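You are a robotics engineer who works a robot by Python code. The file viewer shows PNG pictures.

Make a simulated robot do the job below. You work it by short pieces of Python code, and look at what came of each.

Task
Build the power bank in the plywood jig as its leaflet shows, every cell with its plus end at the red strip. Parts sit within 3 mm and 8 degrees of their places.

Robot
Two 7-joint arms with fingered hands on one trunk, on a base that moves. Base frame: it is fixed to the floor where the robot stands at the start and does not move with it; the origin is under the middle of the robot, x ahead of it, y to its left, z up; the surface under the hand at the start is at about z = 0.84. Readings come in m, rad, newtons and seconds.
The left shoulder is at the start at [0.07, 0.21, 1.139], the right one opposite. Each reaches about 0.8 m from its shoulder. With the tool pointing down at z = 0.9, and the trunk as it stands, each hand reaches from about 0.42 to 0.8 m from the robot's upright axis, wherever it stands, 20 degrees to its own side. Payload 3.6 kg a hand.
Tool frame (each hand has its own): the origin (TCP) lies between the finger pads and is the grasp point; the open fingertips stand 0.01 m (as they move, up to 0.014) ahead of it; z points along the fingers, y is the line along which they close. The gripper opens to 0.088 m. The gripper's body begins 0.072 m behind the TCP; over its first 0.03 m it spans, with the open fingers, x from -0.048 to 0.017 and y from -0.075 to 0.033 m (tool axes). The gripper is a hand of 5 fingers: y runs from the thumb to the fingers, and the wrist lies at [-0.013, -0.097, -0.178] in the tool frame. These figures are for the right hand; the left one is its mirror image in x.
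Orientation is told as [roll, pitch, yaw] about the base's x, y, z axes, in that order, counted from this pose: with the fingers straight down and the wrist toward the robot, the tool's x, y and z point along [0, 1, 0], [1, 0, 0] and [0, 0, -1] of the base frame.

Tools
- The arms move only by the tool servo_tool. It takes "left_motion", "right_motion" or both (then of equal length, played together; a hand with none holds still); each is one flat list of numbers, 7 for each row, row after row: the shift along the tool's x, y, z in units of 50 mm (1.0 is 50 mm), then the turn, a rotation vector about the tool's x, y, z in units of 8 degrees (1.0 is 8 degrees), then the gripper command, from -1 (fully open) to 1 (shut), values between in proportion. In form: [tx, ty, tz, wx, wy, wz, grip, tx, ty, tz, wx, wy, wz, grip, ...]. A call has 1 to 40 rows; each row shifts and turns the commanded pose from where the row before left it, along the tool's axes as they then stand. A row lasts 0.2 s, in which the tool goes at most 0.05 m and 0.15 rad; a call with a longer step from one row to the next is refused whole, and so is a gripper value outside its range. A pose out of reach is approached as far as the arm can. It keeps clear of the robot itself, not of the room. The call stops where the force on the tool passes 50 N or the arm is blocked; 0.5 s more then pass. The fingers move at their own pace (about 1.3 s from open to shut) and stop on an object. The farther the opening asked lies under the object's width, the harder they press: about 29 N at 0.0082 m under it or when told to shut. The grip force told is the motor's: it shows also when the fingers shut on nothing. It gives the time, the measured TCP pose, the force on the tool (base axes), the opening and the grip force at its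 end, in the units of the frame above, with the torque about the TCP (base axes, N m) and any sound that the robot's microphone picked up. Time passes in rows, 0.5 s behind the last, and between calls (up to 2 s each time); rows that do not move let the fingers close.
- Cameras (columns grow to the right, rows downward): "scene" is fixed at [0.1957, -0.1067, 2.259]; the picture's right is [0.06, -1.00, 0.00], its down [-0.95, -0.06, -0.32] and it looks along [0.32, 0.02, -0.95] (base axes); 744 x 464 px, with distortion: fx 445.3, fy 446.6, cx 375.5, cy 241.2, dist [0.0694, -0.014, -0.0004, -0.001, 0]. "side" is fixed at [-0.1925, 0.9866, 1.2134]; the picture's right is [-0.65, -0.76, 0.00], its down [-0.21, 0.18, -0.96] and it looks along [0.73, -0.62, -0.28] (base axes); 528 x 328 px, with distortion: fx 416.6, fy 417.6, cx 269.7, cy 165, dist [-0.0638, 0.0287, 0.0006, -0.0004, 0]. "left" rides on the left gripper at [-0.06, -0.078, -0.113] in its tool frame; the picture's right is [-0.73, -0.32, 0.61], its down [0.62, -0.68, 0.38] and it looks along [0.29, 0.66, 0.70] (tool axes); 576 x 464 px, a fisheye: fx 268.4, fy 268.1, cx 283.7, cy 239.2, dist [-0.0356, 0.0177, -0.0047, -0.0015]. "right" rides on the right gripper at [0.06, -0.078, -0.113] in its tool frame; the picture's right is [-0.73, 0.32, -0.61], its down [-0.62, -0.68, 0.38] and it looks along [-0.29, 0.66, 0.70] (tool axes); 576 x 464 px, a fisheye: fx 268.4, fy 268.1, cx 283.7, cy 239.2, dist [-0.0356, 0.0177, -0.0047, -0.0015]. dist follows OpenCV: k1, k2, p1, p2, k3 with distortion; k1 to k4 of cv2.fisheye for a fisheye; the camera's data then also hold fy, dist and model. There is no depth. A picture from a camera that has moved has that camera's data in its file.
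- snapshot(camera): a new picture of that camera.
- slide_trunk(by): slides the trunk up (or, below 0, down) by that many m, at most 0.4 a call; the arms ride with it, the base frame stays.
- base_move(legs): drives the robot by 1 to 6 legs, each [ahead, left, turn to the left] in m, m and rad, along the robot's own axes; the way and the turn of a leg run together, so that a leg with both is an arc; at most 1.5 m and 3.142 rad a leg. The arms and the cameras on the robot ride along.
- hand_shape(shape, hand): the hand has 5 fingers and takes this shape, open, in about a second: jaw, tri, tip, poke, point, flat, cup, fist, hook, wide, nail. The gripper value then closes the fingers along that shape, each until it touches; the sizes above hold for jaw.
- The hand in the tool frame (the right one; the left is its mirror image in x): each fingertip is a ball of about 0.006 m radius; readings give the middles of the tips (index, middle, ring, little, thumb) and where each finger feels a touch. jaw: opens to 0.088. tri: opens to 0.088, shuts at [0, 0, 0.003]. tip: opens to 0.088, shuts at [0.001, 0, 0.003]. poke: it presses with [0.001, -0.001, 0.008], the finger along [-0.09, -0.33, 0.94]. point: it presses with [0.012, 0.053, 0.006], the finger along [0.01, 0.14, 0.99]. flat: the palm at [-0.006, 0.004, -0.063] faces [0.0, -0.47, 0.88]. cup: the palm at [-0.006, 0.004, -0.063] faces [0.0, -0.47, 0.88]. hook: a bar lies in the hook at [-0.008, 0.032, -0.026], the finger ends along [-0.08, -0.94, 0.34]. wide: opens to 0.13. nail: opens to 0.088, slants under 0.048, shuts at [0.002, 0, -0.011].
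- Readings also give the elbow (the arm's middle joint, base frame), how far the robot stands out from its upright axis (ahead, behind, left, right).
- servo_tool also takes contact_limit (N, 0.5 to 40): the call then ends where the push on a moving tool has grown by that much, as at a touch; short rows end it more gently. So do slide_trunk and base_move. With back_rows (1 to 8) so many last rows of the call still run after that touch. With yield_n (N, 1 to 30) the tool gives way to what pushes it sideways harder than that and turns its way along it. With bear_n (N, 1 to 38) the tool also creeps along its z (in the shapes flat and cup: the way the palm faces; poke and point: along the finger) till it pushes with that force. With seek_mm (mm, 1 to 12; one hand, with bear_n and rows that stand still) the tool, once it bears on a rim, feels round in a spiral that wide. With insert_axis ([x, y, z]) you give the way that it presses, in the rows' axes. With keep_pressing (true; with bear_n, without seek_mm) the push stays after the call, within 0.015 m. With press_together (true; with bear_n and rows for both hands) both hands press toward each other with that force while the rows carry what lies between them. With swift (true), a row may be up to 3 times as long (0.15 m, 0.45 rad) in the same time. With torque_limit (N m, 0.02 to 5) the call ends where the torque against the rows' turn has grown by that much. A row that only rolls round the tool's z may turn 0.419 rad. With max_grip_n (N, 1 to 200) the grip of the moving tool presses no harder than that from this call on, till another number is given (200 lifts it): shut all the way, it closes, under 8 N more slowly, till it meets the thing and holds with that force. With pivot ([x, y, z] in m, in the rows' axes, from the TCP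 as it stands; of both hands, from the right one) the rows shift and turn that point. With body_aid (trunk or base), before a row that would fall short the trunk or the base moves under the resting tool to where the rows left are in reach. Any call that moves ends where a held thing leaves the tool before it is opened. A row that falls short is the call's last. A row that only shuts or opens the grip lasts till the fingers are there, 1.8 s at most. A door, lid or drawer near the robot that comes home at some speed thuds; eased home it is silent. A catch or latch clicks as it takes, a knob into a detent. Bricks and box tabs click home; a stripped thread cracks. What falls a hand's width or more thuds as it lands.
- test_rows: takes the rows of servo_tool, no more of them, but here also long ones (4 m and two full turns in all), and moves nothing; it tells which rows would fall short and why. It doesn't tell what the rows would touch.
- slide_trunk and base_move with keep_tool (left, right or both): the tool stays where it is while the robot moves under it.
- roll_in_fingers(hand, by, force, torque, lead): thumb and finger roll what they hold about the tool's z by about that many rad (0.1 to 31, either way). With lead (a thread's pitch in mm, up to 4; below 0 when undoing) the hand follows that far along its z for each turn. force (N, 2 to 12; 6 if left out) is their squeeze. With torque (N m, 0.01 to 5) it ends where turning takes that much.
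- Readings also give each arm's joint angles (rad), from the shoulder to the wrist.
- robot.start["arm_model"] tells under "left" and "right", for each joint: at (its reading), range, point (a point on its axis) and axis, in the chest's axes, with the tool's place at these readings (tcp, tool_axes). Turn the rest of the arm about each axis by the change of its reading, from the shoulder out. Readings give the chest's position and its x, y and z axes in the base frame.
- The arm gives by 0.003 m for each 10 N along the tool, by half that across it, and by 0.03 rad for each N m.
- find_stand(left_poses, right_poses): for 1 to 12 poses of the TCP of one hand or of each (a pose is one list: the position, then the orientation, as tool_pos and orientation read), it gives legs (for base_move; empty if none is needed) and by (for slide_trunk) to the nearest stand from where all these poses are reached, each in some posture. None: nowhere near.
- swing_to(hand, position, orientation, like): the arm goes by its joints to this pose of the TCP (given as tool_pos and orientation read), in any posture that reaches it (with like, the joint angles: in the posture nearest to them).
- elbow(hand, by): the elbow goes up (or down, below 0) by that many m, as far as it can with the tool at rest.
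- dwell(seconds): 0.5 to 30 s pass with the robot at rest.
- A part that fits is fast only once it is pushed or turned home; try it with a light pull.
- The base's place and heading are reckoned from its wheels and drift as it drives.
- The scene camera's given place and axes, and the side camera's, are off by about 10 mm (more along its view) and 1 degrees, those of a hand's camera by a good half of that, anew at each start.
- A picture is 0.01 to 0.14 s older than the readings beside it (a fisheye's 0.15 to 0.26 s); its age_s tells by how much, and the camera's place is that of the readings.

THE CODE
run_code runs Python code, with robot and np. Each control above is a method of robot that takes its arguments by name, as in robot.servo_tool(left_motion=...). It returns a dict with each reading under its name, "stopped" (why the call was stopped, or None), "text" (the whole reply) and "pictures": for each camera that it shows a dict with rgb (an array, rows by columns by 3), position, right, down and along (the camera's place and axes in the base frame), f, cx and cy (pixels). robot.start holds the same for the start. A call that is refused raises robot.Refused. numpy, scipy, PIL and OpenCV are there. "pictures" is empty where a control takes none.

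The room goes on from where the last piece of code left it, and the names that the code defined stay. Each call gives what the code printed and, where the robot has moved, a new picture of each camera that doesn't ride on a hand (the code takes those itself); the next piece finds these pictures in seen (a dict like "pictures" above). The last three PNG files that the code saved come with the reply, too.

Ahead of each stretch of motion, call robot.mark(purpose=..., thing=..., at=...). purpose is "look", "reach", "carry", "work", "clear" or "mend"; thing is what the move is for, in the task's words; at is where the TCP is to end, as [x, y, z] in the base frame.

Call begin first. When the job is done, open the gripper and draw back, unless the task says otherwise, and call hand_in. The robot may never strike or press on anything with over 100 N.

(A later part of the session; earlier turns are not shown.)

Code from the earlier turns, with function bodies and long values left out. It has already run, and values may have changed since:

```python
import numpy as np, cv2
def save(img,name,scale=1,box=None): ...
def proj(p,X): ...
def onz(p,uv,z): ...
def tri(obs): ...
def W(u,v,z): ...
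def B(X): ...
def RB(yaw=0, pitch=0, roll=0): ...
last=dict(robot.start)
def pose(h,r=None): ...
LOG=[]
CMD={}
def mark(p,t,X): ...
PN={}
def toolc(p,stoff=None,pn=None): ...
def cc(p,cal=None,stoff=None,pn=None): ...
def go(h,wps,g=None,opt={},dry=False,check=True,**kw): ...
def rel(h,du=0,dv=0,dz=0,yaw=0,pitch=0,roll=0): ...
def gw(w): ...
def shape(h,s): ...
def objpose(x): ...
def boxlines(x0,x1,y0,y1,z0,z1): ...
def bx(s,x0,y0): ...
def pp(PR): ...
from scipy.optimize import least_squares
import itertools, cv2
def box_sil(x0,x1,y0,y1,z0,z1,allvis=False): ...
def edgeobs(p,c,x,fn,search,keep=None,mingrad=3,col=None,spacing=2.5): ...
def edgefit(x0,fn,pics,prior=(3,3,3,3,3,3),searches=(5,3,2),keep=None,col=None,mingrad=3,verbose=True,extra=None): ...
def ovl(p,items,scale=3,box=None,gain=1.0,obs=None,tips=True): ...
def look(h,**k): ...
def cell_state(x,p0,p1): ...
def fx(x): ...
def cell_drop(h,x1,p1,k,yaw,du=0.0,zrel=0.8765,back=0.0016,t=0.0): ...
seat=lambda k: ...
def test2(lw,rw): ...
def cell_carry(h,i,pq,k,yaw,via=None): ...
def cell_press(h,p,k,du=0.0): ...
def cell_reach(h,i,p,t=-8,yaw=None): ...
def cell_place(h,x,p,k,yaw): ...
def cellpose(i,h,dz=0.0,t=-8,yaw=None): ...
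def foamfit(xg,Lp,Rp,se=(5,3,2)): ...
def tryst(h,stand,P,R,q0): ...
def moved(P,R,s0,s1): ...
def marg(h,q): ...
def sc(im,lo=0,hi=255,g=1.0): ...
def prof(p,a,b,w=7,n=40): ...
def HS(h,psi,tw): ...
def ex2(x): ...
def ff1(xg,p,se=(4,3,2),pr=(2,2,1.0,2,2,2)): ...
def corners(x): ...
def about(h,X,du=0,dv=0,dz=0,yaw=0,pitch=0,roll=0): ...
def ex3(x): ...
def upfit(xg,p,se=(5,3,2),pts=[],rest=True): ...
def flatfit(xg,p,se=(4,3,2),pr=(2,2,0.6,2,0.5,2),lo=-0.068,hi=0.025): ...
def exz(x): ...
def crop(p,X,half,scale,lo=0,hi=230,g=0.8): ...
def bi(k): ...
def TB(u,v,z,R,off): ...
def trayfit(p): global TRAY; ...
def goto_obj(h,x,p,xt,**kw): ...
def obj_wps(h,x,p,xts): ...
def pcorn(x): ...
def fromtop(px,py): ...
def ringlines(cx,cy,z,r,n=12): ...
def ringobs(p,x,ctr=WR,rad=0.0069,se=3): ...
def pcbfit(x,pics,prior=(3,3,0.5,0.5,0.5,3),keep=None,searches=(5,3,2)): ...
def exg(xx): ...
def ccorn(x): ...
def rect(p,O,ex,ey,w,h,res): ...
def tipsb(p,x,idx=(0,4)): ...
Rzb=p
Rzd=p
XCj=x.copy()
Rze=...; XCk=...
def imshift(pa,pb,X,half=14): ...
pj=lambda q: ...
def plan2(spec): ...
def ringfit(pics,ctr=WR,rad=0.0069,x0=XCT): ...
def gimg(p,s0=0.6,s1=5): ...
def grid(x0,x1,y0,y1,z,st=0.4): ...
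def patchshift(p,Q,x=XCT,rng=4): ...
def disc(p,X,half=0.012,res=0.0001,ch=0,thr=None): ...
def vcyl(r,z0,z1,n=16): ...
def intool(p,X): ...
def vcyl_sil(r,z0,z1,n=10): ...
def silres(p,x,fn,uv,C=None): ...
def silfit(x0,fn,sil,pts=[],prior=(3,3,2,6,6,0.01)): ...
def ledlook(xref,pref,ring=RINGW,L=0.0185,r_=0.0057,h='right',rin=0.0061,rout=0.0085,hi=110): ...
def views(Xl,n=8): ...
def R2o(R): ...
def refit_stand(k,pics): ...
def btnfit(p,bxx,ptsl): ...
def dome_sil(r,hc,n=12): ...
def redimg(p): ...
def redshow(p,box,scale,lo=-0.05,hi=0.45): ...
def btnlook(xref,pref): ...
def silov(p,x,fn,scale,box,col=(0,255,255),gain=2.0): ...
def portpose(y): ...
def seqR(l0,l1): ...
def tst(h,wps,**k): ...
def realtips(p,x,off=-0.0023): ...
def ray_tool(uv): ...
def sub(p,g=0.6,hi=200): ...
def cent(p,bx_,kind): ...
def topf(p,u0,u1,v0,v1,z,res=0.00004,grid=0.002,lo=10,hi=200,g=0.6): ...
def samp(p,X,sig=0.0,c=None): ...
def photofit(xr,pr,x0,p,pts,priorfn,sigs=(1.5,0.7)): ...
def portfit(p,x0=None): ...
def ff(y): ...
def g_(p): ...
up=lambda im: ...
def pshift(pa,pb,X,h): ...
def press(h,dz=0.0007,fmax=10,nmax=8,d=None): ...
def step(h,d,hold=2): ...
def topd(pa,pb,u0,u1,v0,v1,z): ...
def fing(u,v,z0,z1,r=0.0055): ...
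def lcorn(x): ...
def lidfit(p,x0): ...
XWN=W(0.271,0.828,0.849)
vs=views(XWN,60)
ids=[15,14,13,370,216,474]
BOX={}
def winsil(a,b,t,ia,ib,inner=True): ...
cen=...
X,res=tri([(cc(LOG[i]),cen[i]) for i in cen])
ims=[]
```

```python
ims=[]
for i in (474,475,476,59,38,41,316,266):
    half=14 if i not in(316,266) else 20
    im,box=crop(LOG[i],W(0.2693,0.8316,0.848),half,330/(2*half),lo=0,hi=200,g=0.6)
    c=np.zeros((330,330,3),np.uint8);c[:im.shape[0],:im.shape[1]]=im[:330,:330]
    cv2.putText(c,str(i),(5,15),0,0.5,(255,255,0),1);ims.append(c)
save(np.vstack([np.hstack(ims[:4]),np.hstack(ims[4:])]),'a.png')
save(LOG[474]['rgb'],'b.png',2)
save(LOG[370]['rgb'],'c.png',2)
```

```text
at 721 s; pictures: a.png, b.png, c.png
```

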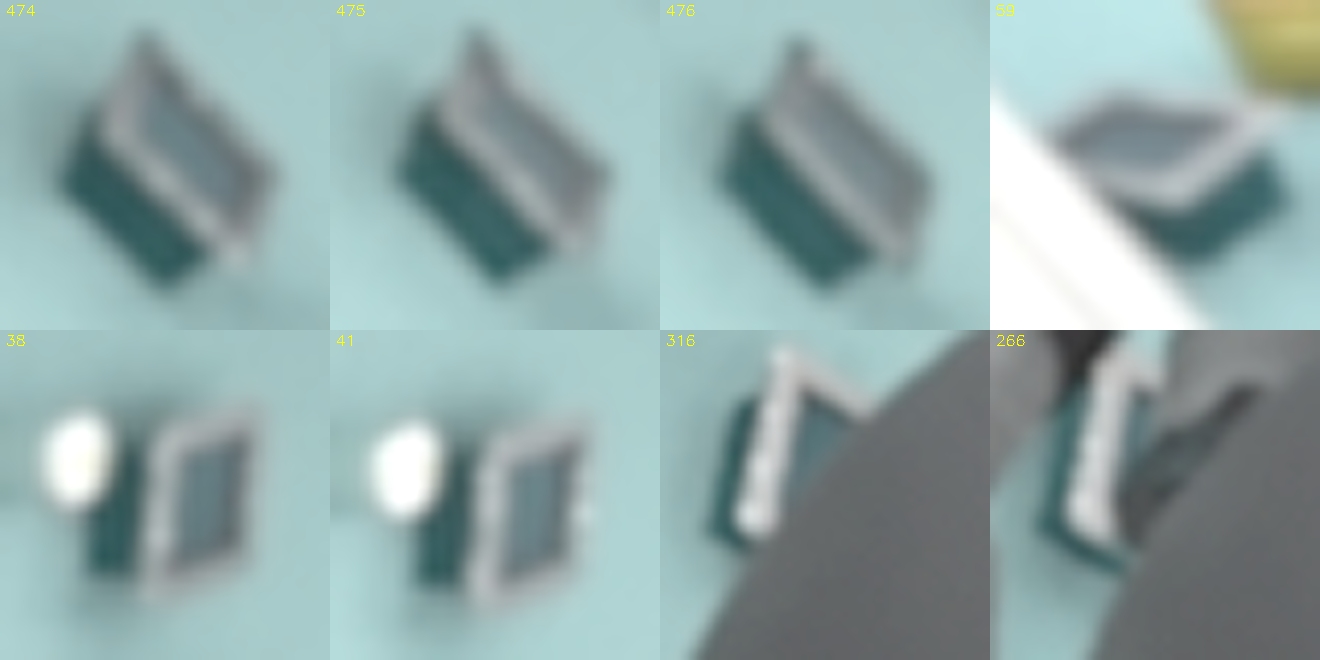

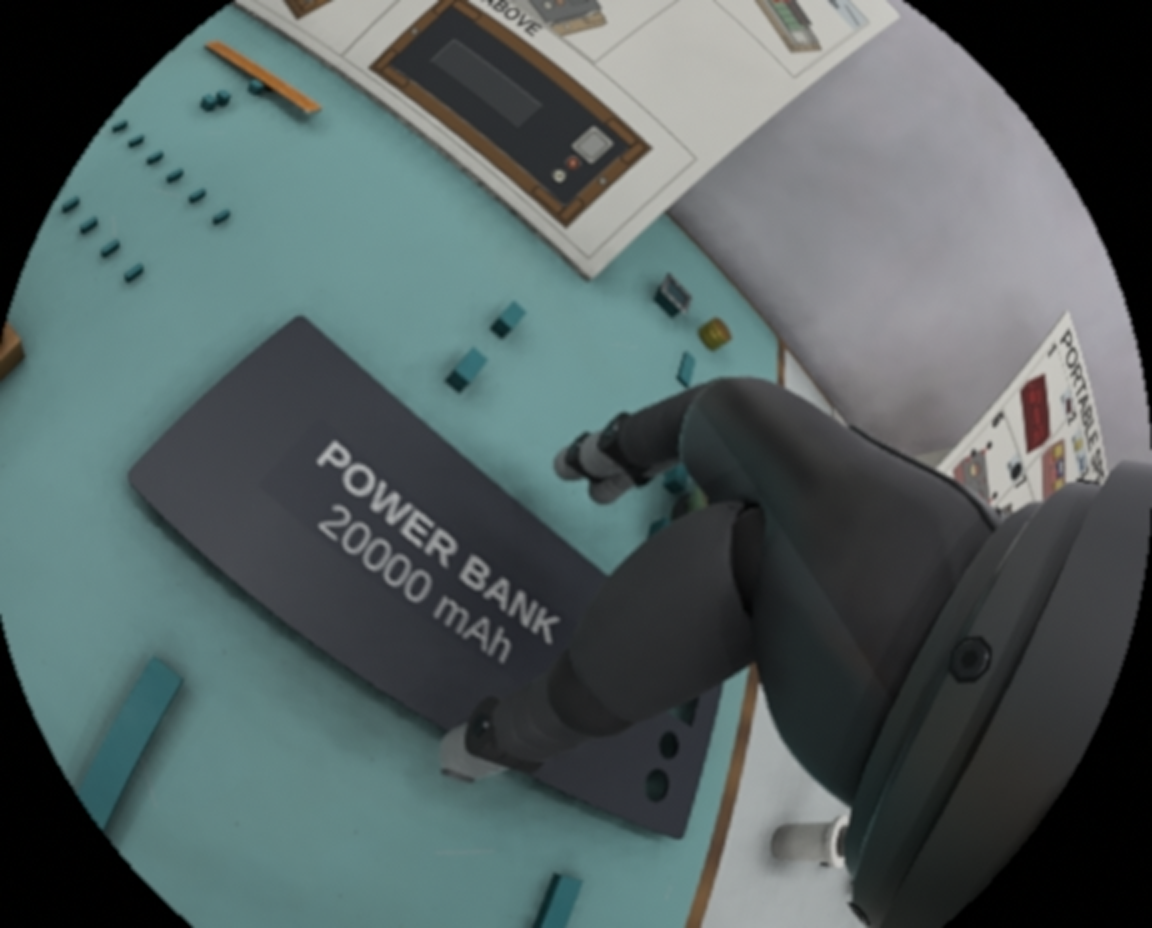

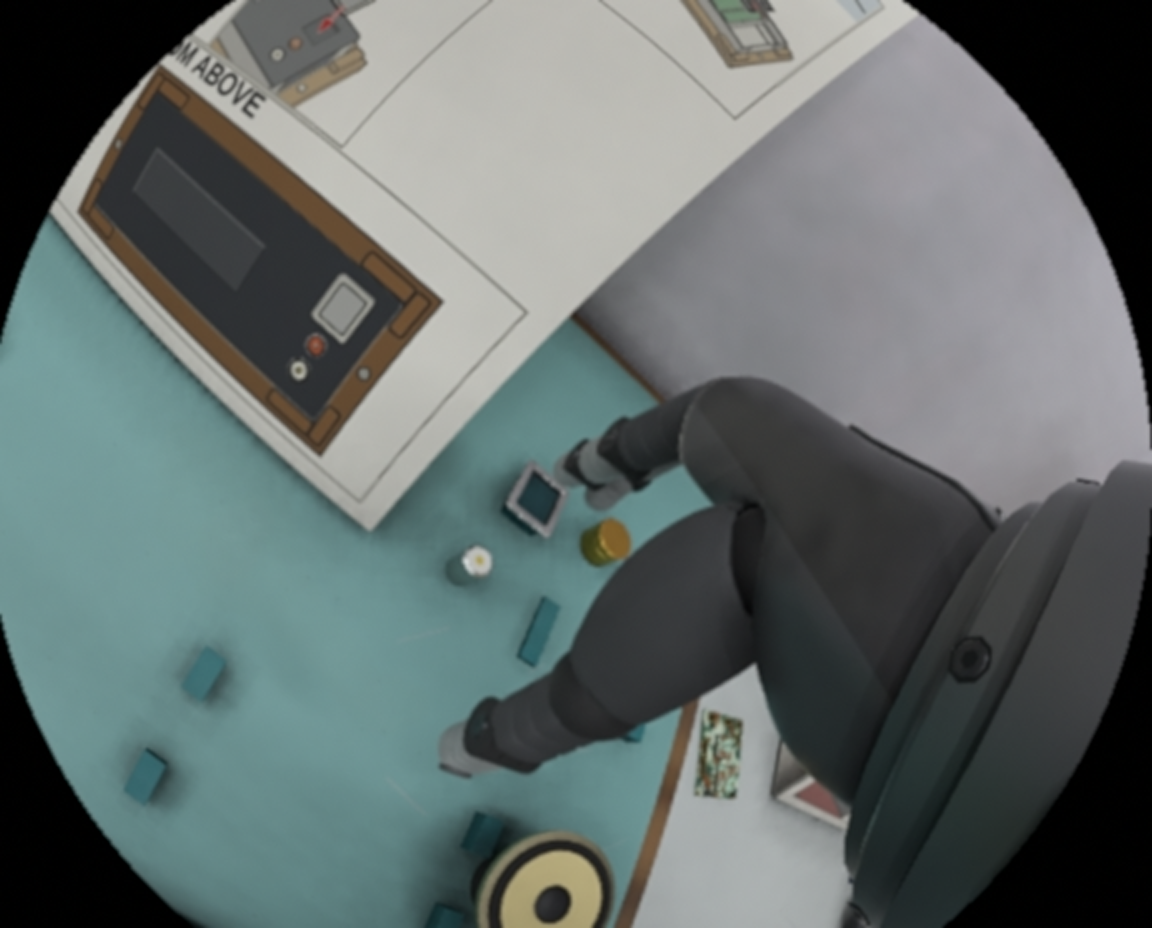

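```python
import linecache,re
keys=[k for k in linecache.cache if re.match(r'<?code\d+',str(k))]
keys.sort(key=lambda k:int(re.findall(r'\d+',k)[0]))
print(len(keys),keys[-3:])
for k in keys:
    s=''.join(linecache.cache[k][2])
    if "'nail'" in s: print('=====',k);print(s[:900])
```

```text
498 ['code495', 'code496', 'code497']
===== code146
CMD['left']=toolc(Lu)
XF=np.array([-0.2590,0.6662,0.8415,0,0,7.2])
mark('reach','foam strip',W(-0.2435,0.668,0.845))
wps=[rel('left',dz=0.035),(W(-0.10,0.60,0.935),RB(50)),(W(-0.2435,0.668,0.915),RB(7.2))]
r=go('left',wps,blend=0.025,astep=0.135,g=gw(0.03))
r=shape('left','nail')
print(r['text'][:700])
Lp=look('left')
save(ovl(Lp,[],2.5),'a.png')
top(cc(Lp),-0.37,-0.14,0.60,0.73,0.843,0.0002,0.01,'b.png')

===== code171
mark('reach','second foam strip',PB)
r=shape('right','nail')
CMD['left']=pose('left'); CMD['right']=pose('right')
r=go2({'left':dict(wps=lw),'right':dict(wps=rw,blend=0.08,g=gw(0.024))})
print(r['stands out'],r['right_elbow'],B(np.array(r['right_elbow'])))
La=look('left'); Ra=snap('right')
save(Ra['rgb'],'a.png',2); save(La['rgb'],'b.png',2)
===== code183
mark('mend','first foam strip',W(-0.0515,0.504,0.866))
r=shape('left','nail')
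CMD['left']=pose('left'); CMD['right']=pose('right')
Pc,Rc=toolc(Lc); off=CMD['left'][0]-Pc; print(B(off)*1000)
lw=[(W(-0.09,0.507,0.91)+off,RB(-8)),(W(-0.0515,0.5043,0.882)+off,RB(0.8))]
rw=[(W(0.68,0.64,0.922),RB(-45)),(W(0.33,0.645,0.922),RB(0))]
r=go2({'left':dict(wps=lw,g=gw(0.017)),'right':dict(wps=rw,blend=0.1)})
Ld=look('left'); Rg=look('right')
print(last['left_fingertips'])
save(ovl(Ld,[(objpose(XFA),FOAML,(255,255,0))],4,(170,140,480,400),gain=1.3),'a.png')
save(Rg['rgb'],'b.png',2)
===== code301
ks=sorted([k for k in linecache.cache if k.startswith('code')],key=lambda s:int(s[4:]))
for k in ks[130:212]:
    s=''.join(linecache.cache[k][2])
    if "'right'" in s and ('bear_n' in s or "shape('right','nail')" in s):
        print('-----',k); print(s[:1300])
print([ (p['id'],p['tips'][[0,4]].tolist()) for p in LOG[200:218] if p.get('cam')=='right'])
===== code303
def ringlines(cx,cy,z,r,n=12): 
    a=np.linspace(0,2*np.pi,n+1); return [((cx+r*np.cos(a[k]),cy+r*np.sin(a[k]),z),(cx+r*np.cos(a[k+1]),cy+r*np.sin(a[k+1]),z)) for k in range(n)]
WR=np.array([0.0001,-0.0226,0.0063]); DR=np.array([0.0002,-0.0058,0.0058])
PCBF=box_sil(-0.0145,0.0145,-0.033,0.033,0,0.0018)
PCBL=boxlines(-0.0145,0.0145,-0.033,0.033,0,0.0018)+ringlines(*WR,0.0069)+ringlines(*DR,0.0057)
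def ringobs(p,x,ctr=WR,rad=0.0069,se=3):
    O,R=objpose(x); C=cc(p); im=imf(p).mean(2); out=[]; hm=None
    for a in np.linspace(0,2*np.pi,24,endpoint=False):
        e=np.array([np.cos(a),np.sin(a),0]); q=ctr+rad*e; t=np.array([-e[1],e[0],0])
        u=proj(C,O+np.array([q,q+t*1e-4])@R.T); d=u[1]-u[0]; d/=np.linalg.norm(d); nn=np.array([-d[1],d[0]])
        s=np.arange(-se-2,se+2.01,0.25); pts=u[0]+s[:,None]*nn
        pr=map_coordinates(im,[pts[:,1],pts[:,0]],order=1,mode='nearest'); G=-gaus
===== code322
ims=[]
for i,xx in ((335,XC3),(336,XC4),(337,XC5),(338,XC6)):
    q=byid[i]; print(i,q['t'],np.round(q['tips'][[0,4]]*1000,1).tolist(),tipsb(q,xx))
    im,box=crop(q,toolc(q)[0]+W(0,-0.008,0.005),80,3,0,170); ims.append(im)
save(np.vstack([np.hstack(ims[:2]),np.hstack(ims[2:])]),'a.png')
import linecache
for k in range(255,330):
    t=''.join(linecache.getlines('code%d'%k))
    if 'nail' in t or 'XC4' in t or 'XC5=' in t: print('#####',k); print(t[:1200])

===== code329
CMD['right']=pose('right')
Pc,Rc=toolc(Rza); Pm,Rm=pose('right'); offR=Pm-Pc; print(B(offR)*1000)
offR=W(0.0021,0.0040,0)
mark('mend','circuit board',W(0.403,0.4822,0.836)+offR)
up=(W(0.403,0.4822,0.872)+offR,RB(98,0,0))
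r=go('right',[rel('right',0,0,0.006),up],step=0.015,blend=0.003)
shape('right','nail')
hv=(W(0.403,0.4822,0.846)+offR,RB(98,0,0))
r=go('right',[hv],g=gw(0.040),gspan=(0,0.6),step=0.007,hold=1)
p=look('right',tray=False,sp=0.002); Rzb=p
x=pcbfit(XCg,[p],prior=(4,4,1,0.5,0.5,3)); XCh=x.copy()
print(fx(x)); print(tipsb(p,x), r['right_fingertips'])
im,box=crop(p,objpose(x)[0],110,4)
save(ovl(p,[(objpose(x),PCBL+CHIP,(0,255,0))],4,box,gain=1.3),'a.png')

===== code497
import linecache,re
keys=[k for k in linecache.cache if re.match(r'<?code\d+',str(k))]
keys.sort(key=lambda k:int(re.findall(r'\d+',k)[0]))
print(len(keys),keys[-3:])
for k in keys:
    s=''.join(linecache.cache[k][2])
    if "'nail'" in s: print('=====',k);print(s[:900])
at 721 s; pictures: none, as the robot has not moved
```

```python
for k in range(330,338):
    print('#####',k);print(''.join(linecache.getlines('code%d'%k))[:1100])
i0=Rzb['id']
ims=[]
for q in LOG[i0:i0+10]:
    if q['cam']=='right':
        print(q['id'],np.round(q['tips'][[0,4]]*1000,1).tolist(),*pp(toolc(q)))
        im,box=crop(q,toolc(q)[0],70,3,0,200); c=np.zeros((420,420,3),np.uint8);c[:im.shape[0],:im.shape[1]]=im[:420,:420];cv2.putText(c,str(q['id']),(5,15),0,0.5,(255,255,0),1);ims.append(c)
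while len(ims)<6: ims.append(ims[-1]*0)
save(np.vstack([np.hstack(ims[:3]),np.hstack(ims[3:6])]),'a.png')
```

```text
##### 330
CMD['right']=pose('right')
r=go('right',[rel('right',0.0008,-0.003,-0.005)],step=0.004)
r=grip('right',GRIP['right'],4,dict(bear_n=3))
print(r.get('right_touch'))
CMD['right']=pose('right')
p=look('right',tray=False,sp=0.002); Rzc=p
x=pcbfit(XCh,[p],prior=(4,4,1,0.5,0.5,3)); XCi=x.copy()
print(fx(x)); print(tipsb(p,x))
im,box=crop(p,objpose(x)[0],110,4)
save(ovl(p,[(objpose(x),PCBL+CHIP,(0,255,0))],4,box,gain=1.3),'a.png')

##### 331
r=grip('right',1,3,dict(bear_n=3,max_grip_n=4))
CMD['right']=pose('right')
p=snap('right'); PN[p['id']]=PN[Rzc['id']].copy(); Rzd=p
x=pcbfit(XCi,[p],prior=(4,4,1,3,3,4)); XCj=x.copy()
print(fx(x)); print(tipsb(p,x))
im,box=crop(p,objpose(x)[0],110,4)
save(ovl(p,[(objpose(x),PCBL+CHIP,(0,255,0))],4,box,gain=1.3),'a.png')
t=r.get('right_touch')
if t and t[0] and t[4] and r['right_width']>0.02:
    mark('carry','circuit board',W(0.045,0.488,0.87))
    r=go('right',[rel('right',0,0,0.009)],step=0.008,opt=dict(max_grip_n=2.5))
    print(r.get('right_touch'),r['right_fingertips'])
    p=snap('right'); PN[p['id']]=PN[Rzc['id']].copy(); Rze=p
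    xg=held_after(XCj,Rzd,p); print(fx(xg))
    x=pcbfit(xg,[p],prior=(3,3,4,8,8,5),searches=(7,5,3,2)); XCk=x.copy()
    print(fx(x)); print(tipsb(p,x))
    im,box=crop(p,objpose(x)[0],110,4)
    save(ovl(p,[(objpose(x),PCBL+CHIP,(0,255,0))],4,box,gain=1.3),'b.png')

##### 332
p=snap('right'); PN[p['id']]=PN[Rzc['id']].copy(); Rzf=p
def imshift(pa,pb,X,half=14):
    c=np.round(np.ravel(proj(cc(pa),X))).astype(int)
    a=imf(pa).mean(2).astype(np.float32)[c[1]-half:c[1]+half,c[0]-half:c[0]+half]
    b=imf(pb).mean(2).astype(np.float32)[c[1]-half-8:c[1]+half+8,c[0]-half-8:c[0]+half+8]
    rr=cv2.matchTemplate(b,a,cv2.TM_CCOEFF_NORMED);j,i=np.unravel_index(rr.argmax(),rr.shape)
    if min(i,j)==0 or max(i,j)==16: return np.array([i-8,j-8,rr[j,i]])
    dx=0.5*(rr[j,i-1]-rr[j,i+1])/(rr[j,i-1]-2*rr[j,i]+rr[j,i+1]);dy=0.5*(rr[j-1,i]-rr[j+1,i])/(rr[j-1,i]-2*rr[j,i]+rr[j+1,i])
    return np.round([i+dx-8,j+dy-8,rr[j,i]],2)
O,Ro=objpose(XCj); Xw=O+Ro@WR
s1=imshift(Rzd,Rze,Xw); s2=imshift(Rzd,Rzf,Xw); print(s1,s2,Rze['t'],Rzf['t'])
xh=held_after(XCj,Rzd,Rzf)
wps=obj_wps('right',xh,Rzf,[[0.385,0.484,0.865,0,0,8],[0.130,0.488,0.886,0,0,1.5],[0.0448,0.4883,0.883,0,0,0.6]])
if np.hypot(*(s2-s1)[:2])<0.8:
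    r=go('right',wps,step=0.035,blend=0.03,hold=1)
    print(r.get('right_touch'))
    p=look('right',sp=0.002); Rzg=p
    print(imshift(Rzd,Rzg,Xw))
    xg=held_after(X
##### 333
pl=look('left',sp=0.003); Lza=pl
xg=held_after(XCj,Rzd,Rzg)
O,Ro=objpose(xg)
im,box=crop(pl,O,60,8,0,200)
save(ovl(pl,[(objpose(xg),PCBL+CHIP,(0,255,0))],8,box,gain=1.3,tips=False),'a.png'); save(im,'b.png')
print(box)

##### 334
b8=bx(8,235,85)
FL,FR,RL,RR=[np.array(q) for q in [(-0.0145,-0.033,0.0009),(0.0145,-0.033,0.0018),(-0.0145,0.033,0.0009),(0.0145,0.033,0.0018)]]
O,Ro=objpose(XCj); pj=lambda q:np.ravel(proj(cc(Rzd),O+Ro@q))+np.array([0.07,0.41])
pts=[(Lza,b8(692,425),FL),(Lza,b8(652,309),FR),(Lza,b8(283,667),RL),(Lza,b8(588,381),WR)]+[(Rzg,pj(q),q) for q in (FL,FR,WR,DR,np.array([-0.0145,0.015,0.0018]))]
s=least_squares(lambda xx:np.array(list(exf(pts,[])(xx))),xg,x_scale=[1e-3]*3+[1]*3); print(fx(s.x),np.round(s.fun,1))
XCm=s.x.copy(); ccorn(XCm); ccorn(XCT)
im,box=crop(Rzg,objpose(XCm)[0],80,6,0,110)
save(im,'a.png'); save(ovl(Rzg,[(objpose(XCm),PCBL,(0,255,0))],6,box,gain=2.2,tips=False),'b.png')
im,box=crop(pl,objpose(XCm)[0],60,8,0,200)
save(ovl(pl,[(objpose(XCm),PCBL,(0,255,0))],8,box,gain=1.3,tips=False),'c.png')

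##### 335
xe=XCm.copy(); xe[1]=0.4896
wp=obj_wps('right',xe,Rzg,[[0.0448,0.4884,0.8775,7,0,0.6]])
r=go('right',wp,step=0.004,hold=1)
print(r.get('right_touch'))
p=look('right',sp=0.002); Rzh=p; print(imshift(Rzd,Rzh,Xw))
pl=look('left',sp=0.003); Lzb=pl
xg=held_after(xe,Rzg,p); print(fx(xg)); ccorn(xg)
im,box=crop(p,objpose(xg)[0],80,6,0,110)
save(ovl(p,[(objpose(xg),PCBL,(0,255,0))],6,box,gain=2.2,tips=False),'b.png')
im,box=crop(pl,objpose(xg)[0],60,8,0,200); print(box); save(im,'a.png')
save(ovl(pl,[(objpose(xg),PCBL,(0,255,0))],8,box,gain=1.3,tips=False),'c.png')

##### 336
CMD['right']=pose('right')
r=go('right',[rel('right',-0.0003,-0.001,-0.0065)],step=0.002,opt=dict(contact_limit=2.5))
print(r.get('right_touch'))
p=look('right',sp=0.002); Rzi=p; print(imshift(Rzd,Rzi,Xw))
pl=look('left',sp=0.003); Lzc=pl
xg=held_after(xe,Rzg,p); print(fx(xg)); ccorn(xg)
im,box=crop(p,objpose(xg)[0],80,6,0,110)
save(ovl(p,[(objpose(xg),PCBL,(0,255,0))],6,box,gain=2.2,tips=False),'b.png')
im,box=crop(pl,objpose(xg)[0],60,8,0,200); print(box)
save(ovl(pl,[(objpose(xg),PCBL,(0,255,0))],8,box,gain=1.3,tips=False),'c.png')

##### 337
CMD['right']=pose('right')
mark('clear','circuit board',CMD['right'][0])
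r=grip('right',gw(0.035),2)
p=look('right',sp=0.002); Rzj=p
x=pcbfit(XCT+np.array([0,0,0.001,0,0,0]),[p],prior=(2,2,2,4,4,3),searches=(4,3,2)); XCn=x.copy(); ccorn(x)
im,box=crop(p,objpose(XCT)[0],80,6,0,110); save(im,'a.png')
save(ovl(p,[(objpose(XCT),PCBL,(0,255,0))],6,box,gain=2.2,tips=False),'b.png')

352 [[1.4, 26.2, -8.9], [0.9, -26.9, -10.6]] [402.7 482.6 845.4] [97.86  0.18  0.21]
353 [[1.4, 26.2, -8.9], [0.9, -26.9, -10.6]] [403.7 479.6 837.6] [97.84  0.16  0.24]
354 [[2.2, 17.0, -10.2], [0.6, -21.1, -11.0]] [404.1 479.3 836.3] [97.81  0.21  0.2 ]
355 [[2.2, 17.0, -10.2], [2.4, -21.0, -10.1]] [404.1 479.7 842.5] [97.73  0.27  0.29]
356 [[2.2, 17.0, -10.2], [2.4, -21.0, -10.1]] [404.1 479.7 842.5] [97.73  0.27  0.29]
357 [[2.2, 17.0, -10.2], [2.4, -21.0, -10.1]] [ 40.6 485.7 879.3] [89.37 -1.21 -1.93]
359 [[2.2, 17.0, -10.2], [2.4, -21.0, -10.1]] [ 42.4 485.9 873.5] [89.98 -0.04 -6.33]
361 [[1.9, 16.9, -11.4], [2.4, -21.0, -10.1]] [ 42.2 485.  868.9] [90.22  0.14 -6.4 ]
at 721 s; pictures: a.png
```

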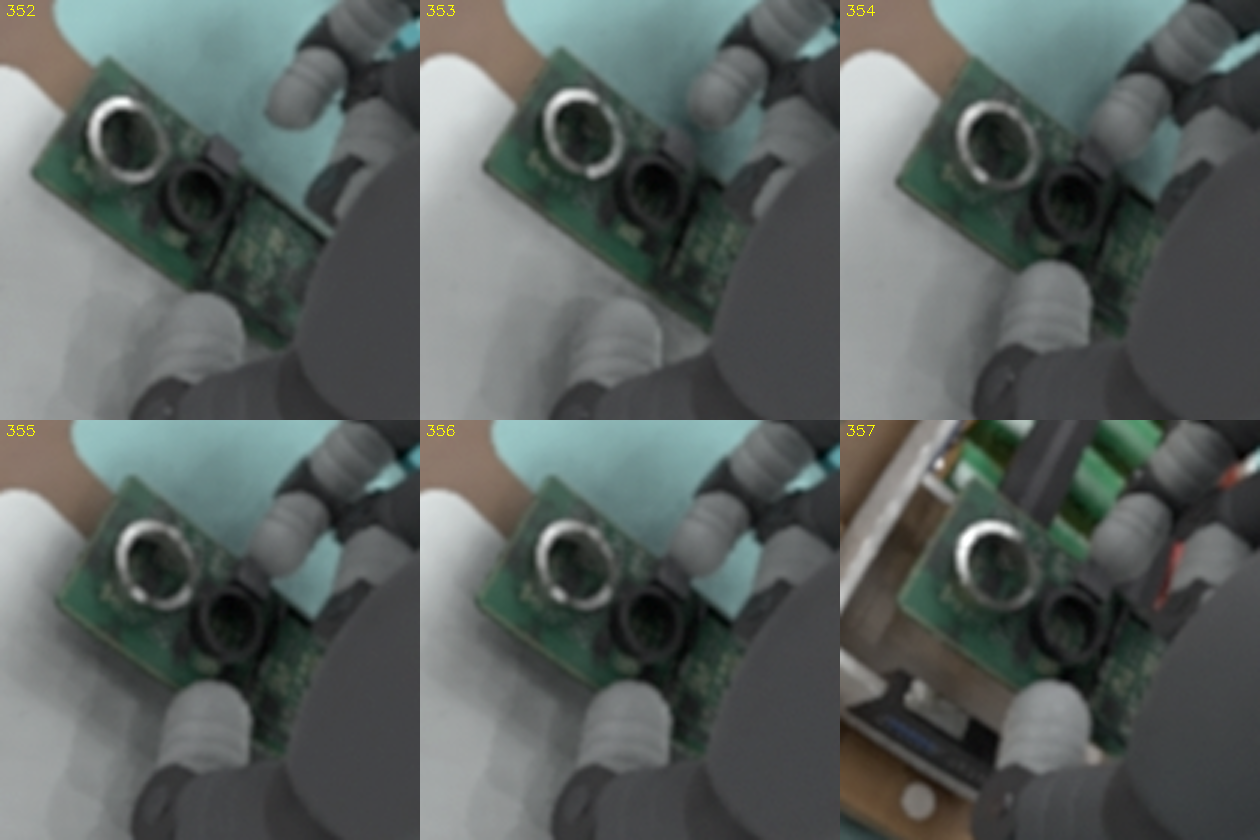

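```python
CMD['right']=pose('right')
print(pp(CMD['right']),last['right_elbow'],last.get('chest'))
for yaw in (0,88):
    wps=[rel('right',0,0,0.02),(W(0.05,0.56,0.915),RB(yaw*0.3)),(W(0.272,0.76,0.905),RB(yaw)),(W(0.2705,0.8325,0.880),RB(yaw)),(W(0.2705,0.8325,0.842),RB(yaw))]
    r=tst('right',wps,blend=0.02)
    print(r['text'][:900])
```

```text
(array([-43.7, 489.8, 884.9]), array([0.05, 0.  , 0.8 ])) [0.5114, -0.0607, 1.1857] None
17 every row is in reach
every row is in reach
right fingertips at the last pose, as now bent (base frame): [[0.871, 0.035, 0.84], [0.876, 0.023, 0.84], [0.875, 0.007, 0.893], [0.878, -0.002, 0.898], [0.868, 0.027, 0.841]]
18 right hand would fall short: row 15, 16, 17 (row 15: joint 6 at its end (1 is at the shoulder); short by 0.026 m and 0.017 rad; no clear posture reaches the last pose from here; it does with the base 0.2 m ahead and 0.0 to the left; with body_aid the robot looks for a place from which the rows are in reach)
right hand would fall short: row 15, 16, 17 (row 15: joint 6 at its end (1 is at the shoulder); short by 0.026 m and 0.017 rad; no clear posture reaches the last pose from here; it does with the base 0.2 m ahead and 0.0 to the left; with body_aid the robot looks for a place from which the rows are in reach)
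right fingertips at the last pose, as now bent (base frame): [[0.867, 0.027, 0.84], [0.88, 0.032, 0.84], [0.895, 0.03, 0.893], [0.904, 0.033, 0.898], [0.875, 0.024, 0.841]]
at 721 s; pictures: scene, side
```

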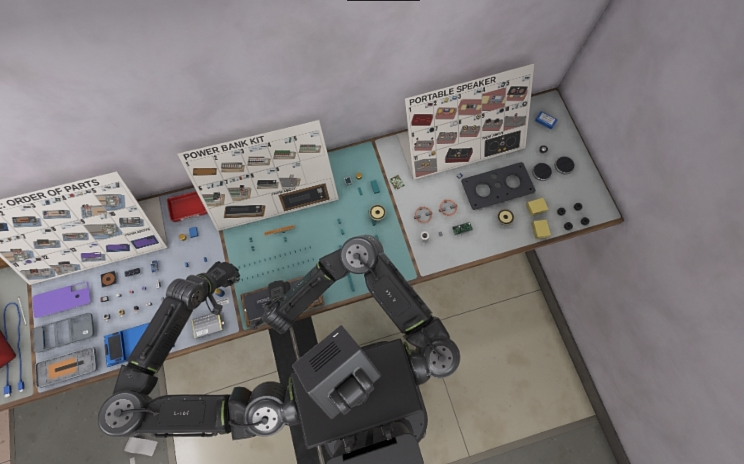

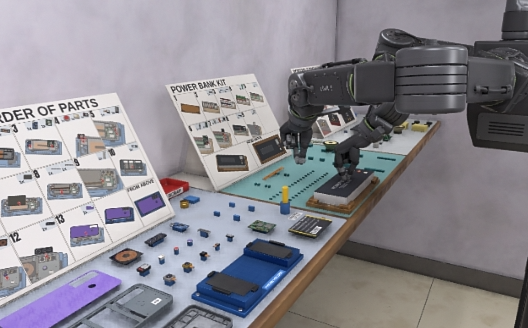

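```python
CMD['right']=pose('right')
mark('reach','window',W(0.2705,0.8325,0.843))
wps=[rel('right',0,0,0.022),(W(0.06,0.56,0.915),RB(0)),(W(0.272,0.74,0.905),RB(0)),(W(0.2715,0.8325,0.880),RB(0))]
r=go('right',wps,g=-1,gspan=(0.25,0.95),blend=0.04,step=0.04)
r=shape('right','nail')
p=look('right',tray=False,sp=0.002); Wa=p
XW=np.array([0.2693,0.8316,0.8515,0,0,0.5])
WINL=boxlines(-0.012,0.012,-0.014,0.014,-0.0015,0)+boxlines(-0.0087,0.0087,-0.0107,0.0107,0,0)
save(ovl(p,[(objpose(XW),WINL,(0,255,0))],2),'a.png')
im,box=crop(p,objpose(XW)[0],45,9); save(im,'b.png'); save(ovl(p,[(objpose(XW),WINL,(0,255,0))],9,box,tips=False),'c.png')
```

```text
right uvz [272.8 833.7 881.2] rpy [ 0.   0.1 -0.3] F [ 1.1 -0.9  0.2] w 0.0857 gf 0.0 q [1.611, 0.298, -2.019, 0.883, 1.421, -0.74, 0.794]
{'time_s': 725.7, "right joints allow a turn about the tool's z of": [0.698, -0.698], 'stops so far': '1, the hardest at 60 N'} {}
  err mm [1.3 1.2 1.2] deg [-0.06  0.   -0.29]
right uvz [272.7 833.5 881.3] rpy [ 0.   0.1 -0.3] F [ 0.3 -0.  -0.1] w 0.088 gf 0.0 q [1.613, 0.3, -2.019, 0.885, 1.421, -0.74, 0.796]
{'time_s': 726.6, 'stops so far': '1, the hardest at 60 N'} {}
  tips [[0.0007, 0.0486, 0.0023], [-0.0076, -0.0035, -0.0358], [-0.0205, -0.0058, -0.047], [-0.0299, -0.0063, -0.0515], [0.0001, -0.0496, 0.0012]]
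right 491 pts 15 ridge 0 med None corr [1.5 0.3 0.4] [ 0.04 -0.05  0.06] sd [0.1 0.1 0.3] tool [269.1 833.6 882.8] [-0.07 -0.02  0.05]
at 727 s; pictures: scene, side, a.png, b.png, c.png
```

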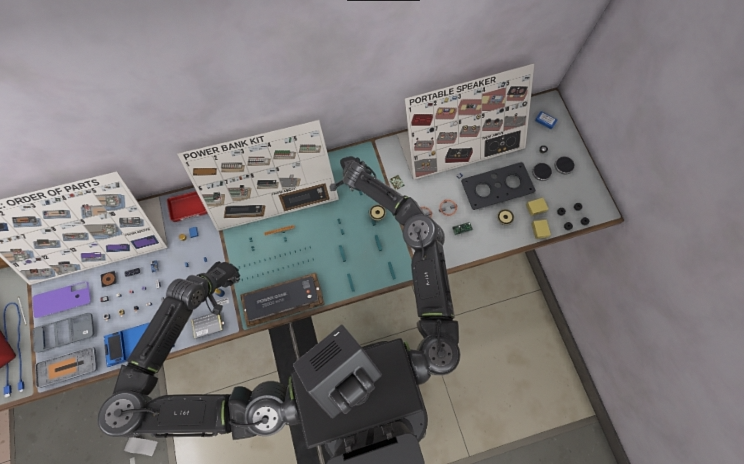

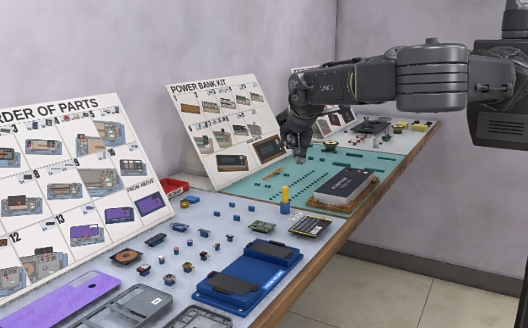

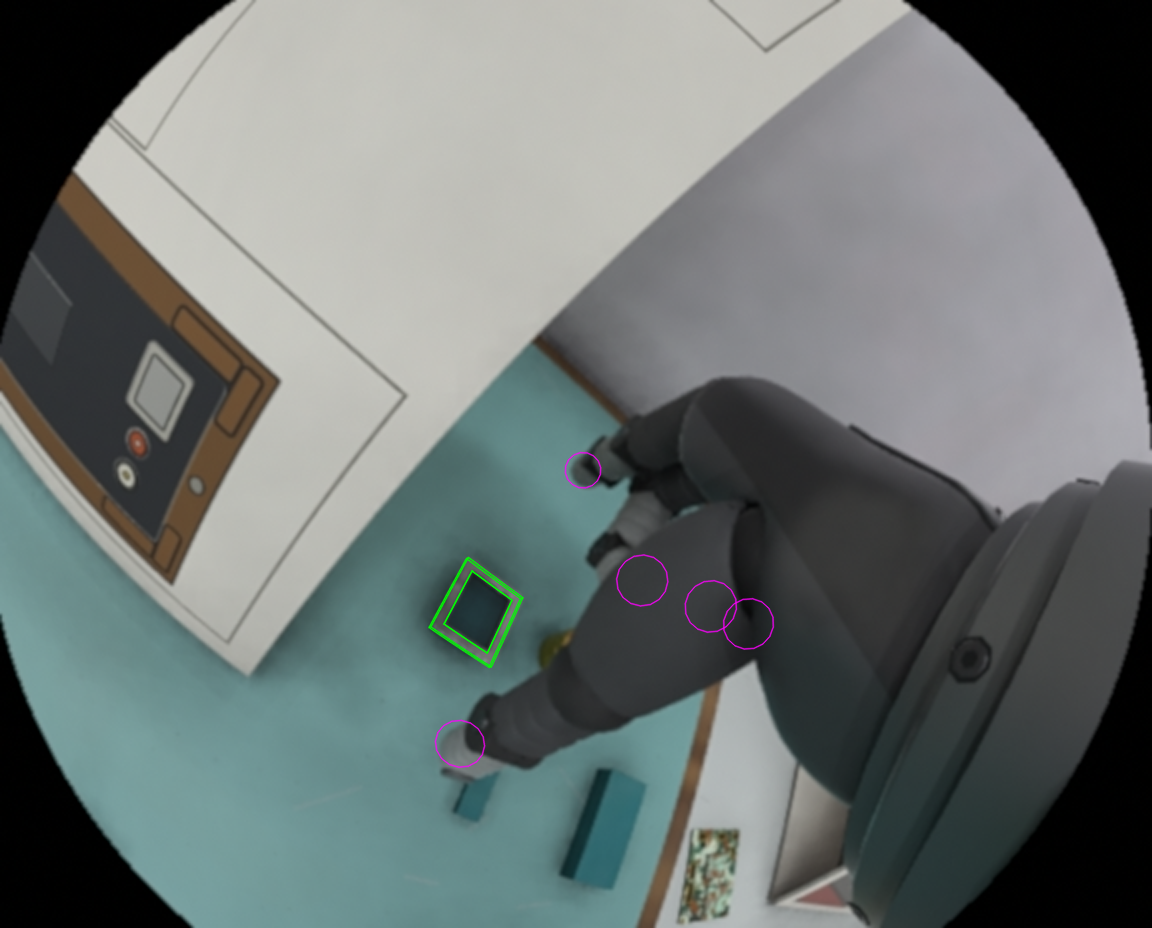

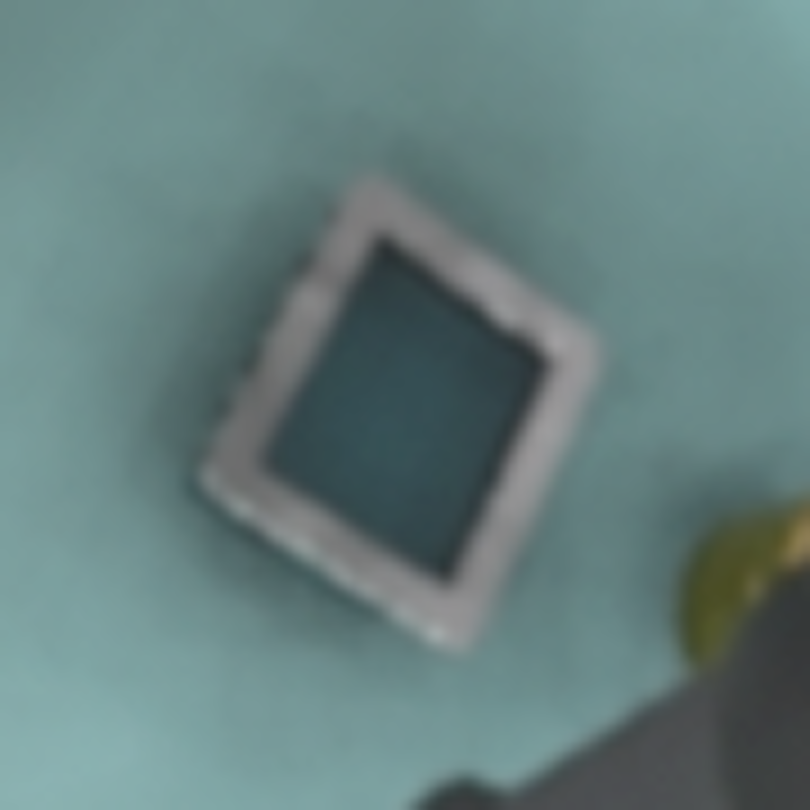

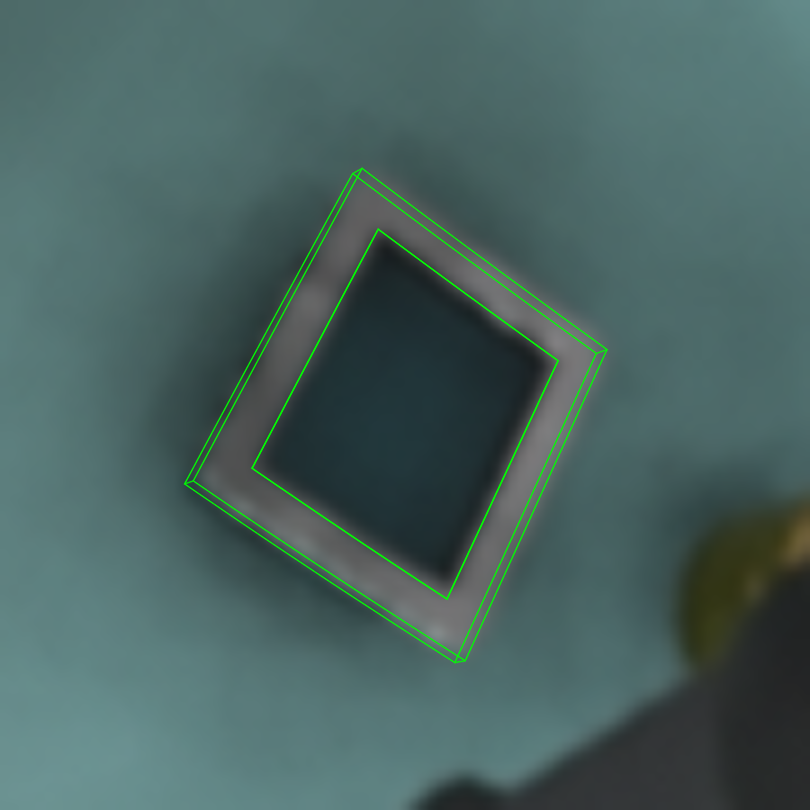

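```python
pics=[LOG[i] for i in (14,13,370,216,474)]+[Wa]
C=[cc(p) for p in pics]
y=np.array([0.2693,0.8316,0.8515,0.5,0.012,0.014,0.001,0.0085,0.0105,0.0]) # last: blur bias px
for se in (2.5,1.5):
    x=np.r_[y[:3],0,0,y[3]]
    OB=[edgeobs(p,c,x,winsil(*y[4:9]),se,None,3,None) for p,c in zip(pics,C)]
    y0=y.copy()
    def f(z):
        yy=z[:10];x=np.r_[yy[:3],0,0,yy[3]];O,R=objpose(x);e=[]
        for k,(c,ob) in enumerate(zip(C,OB)):
            q=np.array([o[0] for o in ob]).copy();uv=np.array([o[1] for o in ob]);nn=np.array([o[2] for o in ob])
            inn=(np.abs(q[:,0])<y0[7]+1e-6)&(np.abs(q[:,1])<y0[8]+1e-6)
            q[inn]*=[yy[7]/y0[7],yy[8]/y0[8],1];q[~inn]*=[yy[4]/y0[4],yy[5]/y0[5],yy[6]/y0[6]]
            r=np.sum((proj(c,O+q@R.T)+z[10+2*k:12+2*k]-uv)*nn,1)/0.3
            e+=list(np.sign(r)*np.sqrt(2*np.log1p(r*r/2))*0.6)
        return np.array(e+list(z[10:]/0.5)+[(yy[6]-0.0012)/0.001,yy[9]])
    s=least_squares(f,np.r_[y,np.zeros(2*len(pics))],x_scale=[1e-3]*3+[1]+[1e-3]*5+[1]+[1]*2*len(pics));y=s.x[:10]
    sd=np.sqrt(np.diag(np.linalg.inv(s.jac.T@s.jac)))[:10]
    scl=np.array([1e3]*3+[1]+[1e3]*5+[1]);print(np.round(y*scl,2),np.round(sd*scl,2),np.round(s.x[10:],1))
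YW=y.copy()
pl=look('left',tray=False,sp=0.002); La9=pl
XH=np.array([0.0444,0.5063,0.8764,0,0,0.58])
HOLEL=boxlines(-0.010,0.010,-0.0121,0.0121,0,0)
im,box=crop(pl,objpose(XH)[0],40,10,0,160); save(im,'a.png'); save(ovl(pl,[(objpose(XH),HOLEL,(0,255,0))],10,box,gain=1.5,tips=False),'b.png')
save(pl['rgb'],'c.png',2)
```

```text
[269.19 831.66 851.86   0.74  11.9   14.03   0.68   8.49  10.39  -0.  ] [0.17 0.25 0.42 0.19 0.05 0.06 0.19 0.05 0.06 1.  ] [ 0.2  0.1 -0.3 -0.2  0.2 -0.2 -0.3 -0.2  0.  -0.   0.1  0.1]
[269.18 831.64 852.02   0.75  11.88  14.01   0.84   8.48  10.37  -0.  ] [0.17 0.25 0.42 0.19 0.05 0.06 0.19 0.05 0.05 1.  ] [ 0.3  0.2 -0.3 -0.1  0.1 -0.2 -0.3 -0.3  0.1 -0.  -0.   0.1]
left 492 pts 85 ridge 0 med None corr [-0.4 -1.4  0.3] [ 0.12 -0.09  0.09] sd [0.3 0.2 0.6] tool [-155.3  561.1  946.1] [-47.52   0.29   0.11]
at 727 s; pictures: a.png, b.png, c.png
```

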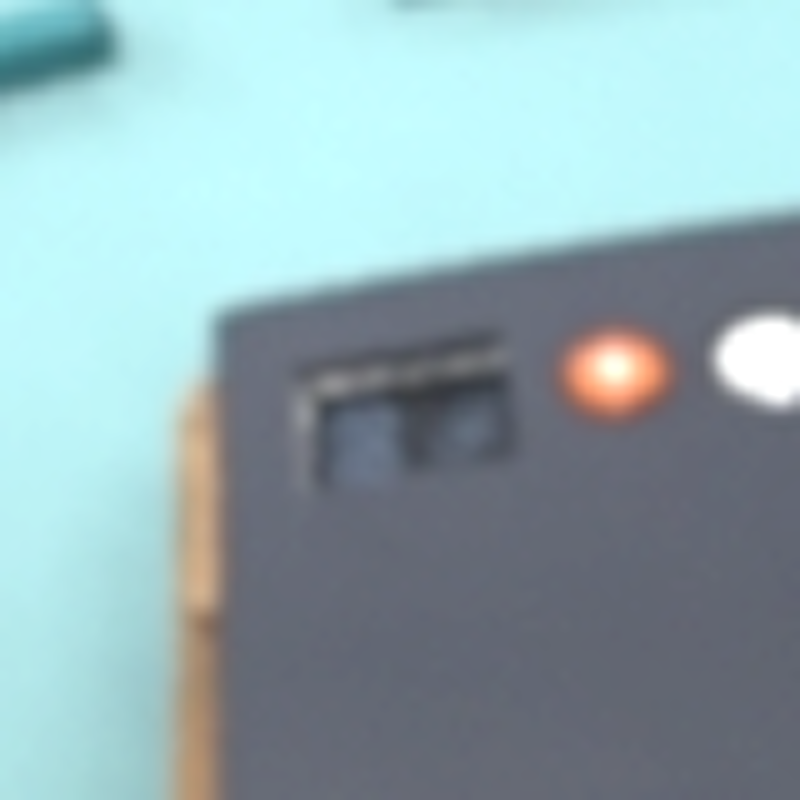

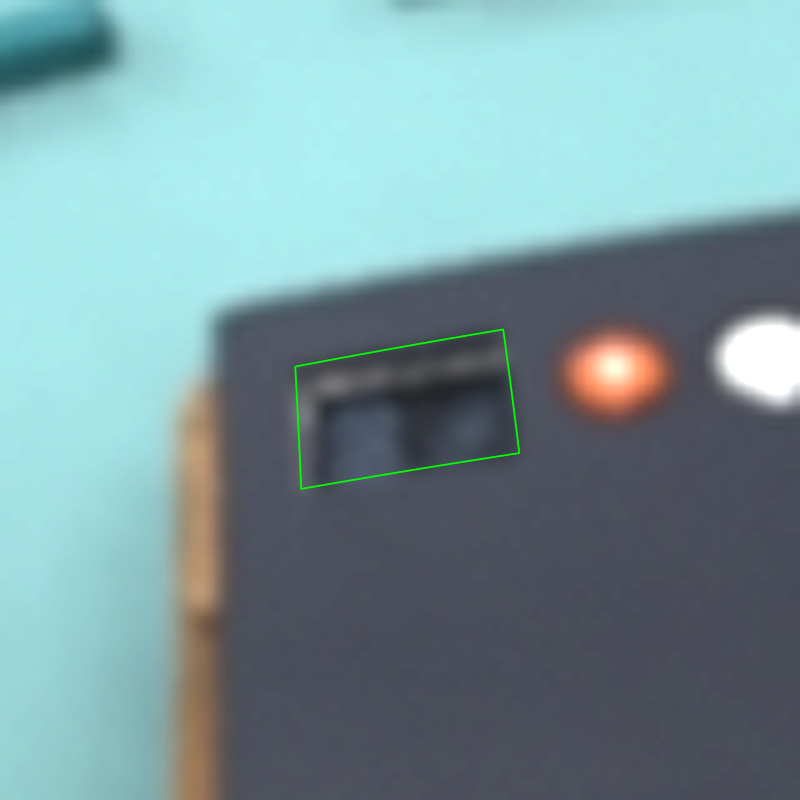

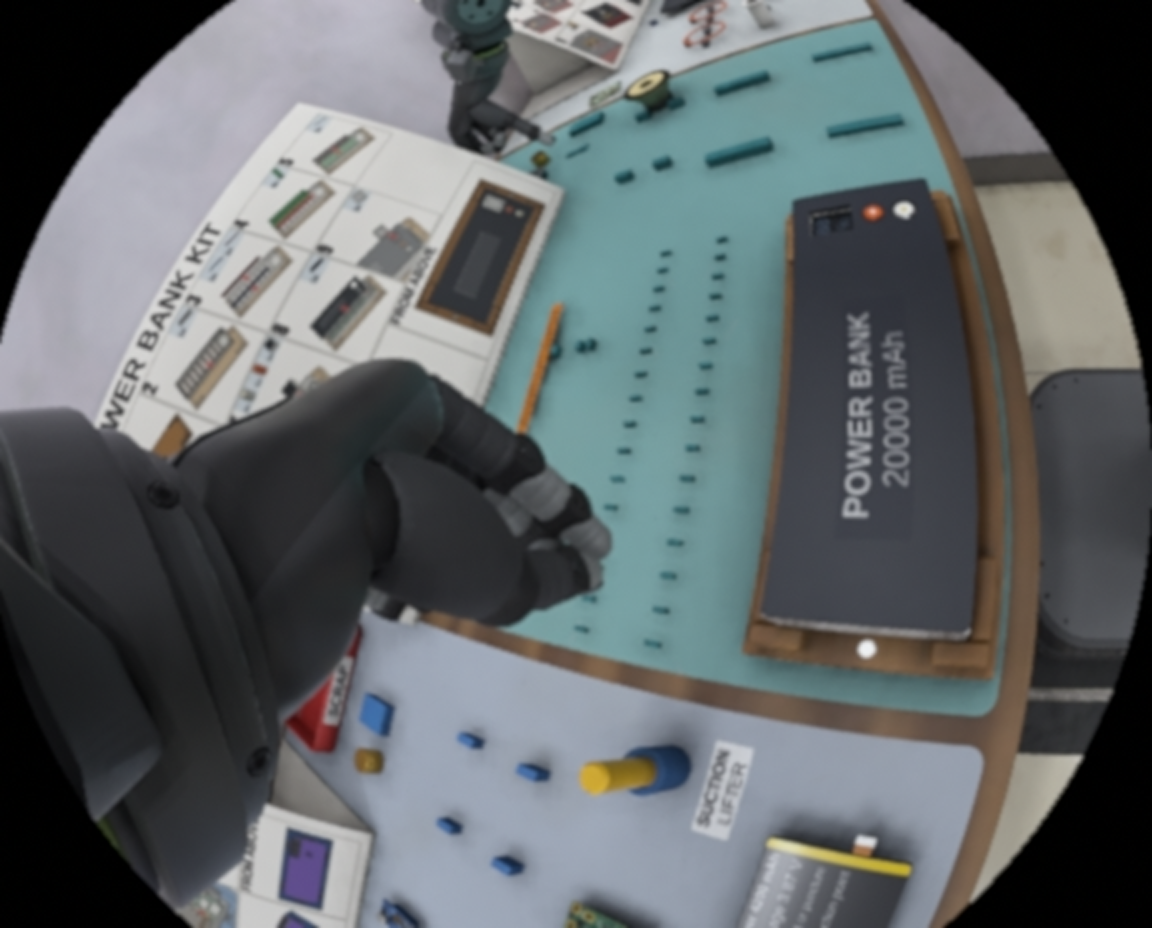

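```python
print('pcb ref',fx(XCj),tipsb(Rzd,XCj),tipsb(Rze,XCk))
XW=np.r_[YW[:3],0,0,YW[3]]
WINF=winsil(*YW[4:9]); WINL=boxlines(-YW[4],YW[4],-YW[5],YW[5],-0.001,0)+boxlines(-YW[7],YW[7],-YW[8],YW[8],0,0)
Pc,Rc=toolc(Wa); Pm,Rm=pose('right'); offR=Pm-Pc; print(B(offR)*1000)
CMD['right']=pose('right')
tgt=(W(0.2692,0.8319,0.8448)+offR,RB(0.75)@Rc.T@Rm)
r=go('right',[tgt],g=gw(0.038),gspan=(0,0.5),step=0.008,hold=1)
print(r['right_fingertips'],r.get('right_touch'))
p=look('right',tray=False,sp=0.002); Wb=p
x=edgefit(XW,WINF,[p],prior=(2,2,0.3,0.1,0.1,1),searches=(3,2)); XWb=x.copy()
print(tipsb(p,x),realtips(p,x))
im,box=crop(p,objpose(XW)[0],75,6,0,200); save(im,'a.png'); save(ovl(p,[(objpose(x),WINL,(0,255,0))],6,box,gain=1.3),'b.png')
```

```text
pcb ref [407.2 482.2 842.5  -1.7  -1.2   9.2] [array([-20.5,  -4.3,   4.2]), array([17.6, -3.6,  4.4])] [array([-19.1,  -4.9,   5.9]), array([18.9, -6. ,  5.8])]
[ 3.66212817 -0.15201854 -1.50107267]
right uvz [271.3 828.7 843.6] rpy [-0.1  0.2  0.6] F [ 0.3  0.2 -0.3] w 0.0399 gf 0.2 q [1.534, 0.283, -2.016, 0.84, 1.384, -0.684, 0.789]
{'time_s': 728.4, "right joints allow a turn about the tool's z of": [0.698, -0.524], 'stops so far': '1, the hardest at 60 N'} {}
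  err mm [-1.6 -3.1  0.3] deg [-0.09 -0.    0.09]
[[0.0008, 0.0249, -0.0108], [-0.0075, -0.0029, -0.0393], [-0.0205, -0.0058, -0.047], [-0.0308, -0.0073, -0.0522], [0.0006, -0.0262, -0.012]] None
right 493 pts 12 ridge 0 med None corr [2.1 0.9 0.2] [ 0.08  0.17 -0.21] sd [0.2 0.1 0.2] tool [268.9 830.8 844.5] [0.72 0.3  0.02]
fit [268.95 831.44 852.18   0.01  -0.02   0.25] sd [0.15 0.18 0.26 0.1  0.1  0.45] n [108] med 0.21
[array([-1.1, 24.3,  3. ]), array([ -0.4, -26.8,   4.5])] [array([ 1.2, 24.3,  3. ]), array([  1.9, -26.7,   4.5])]
at 728 s; pictures: scene, side, a.png, b.png
```

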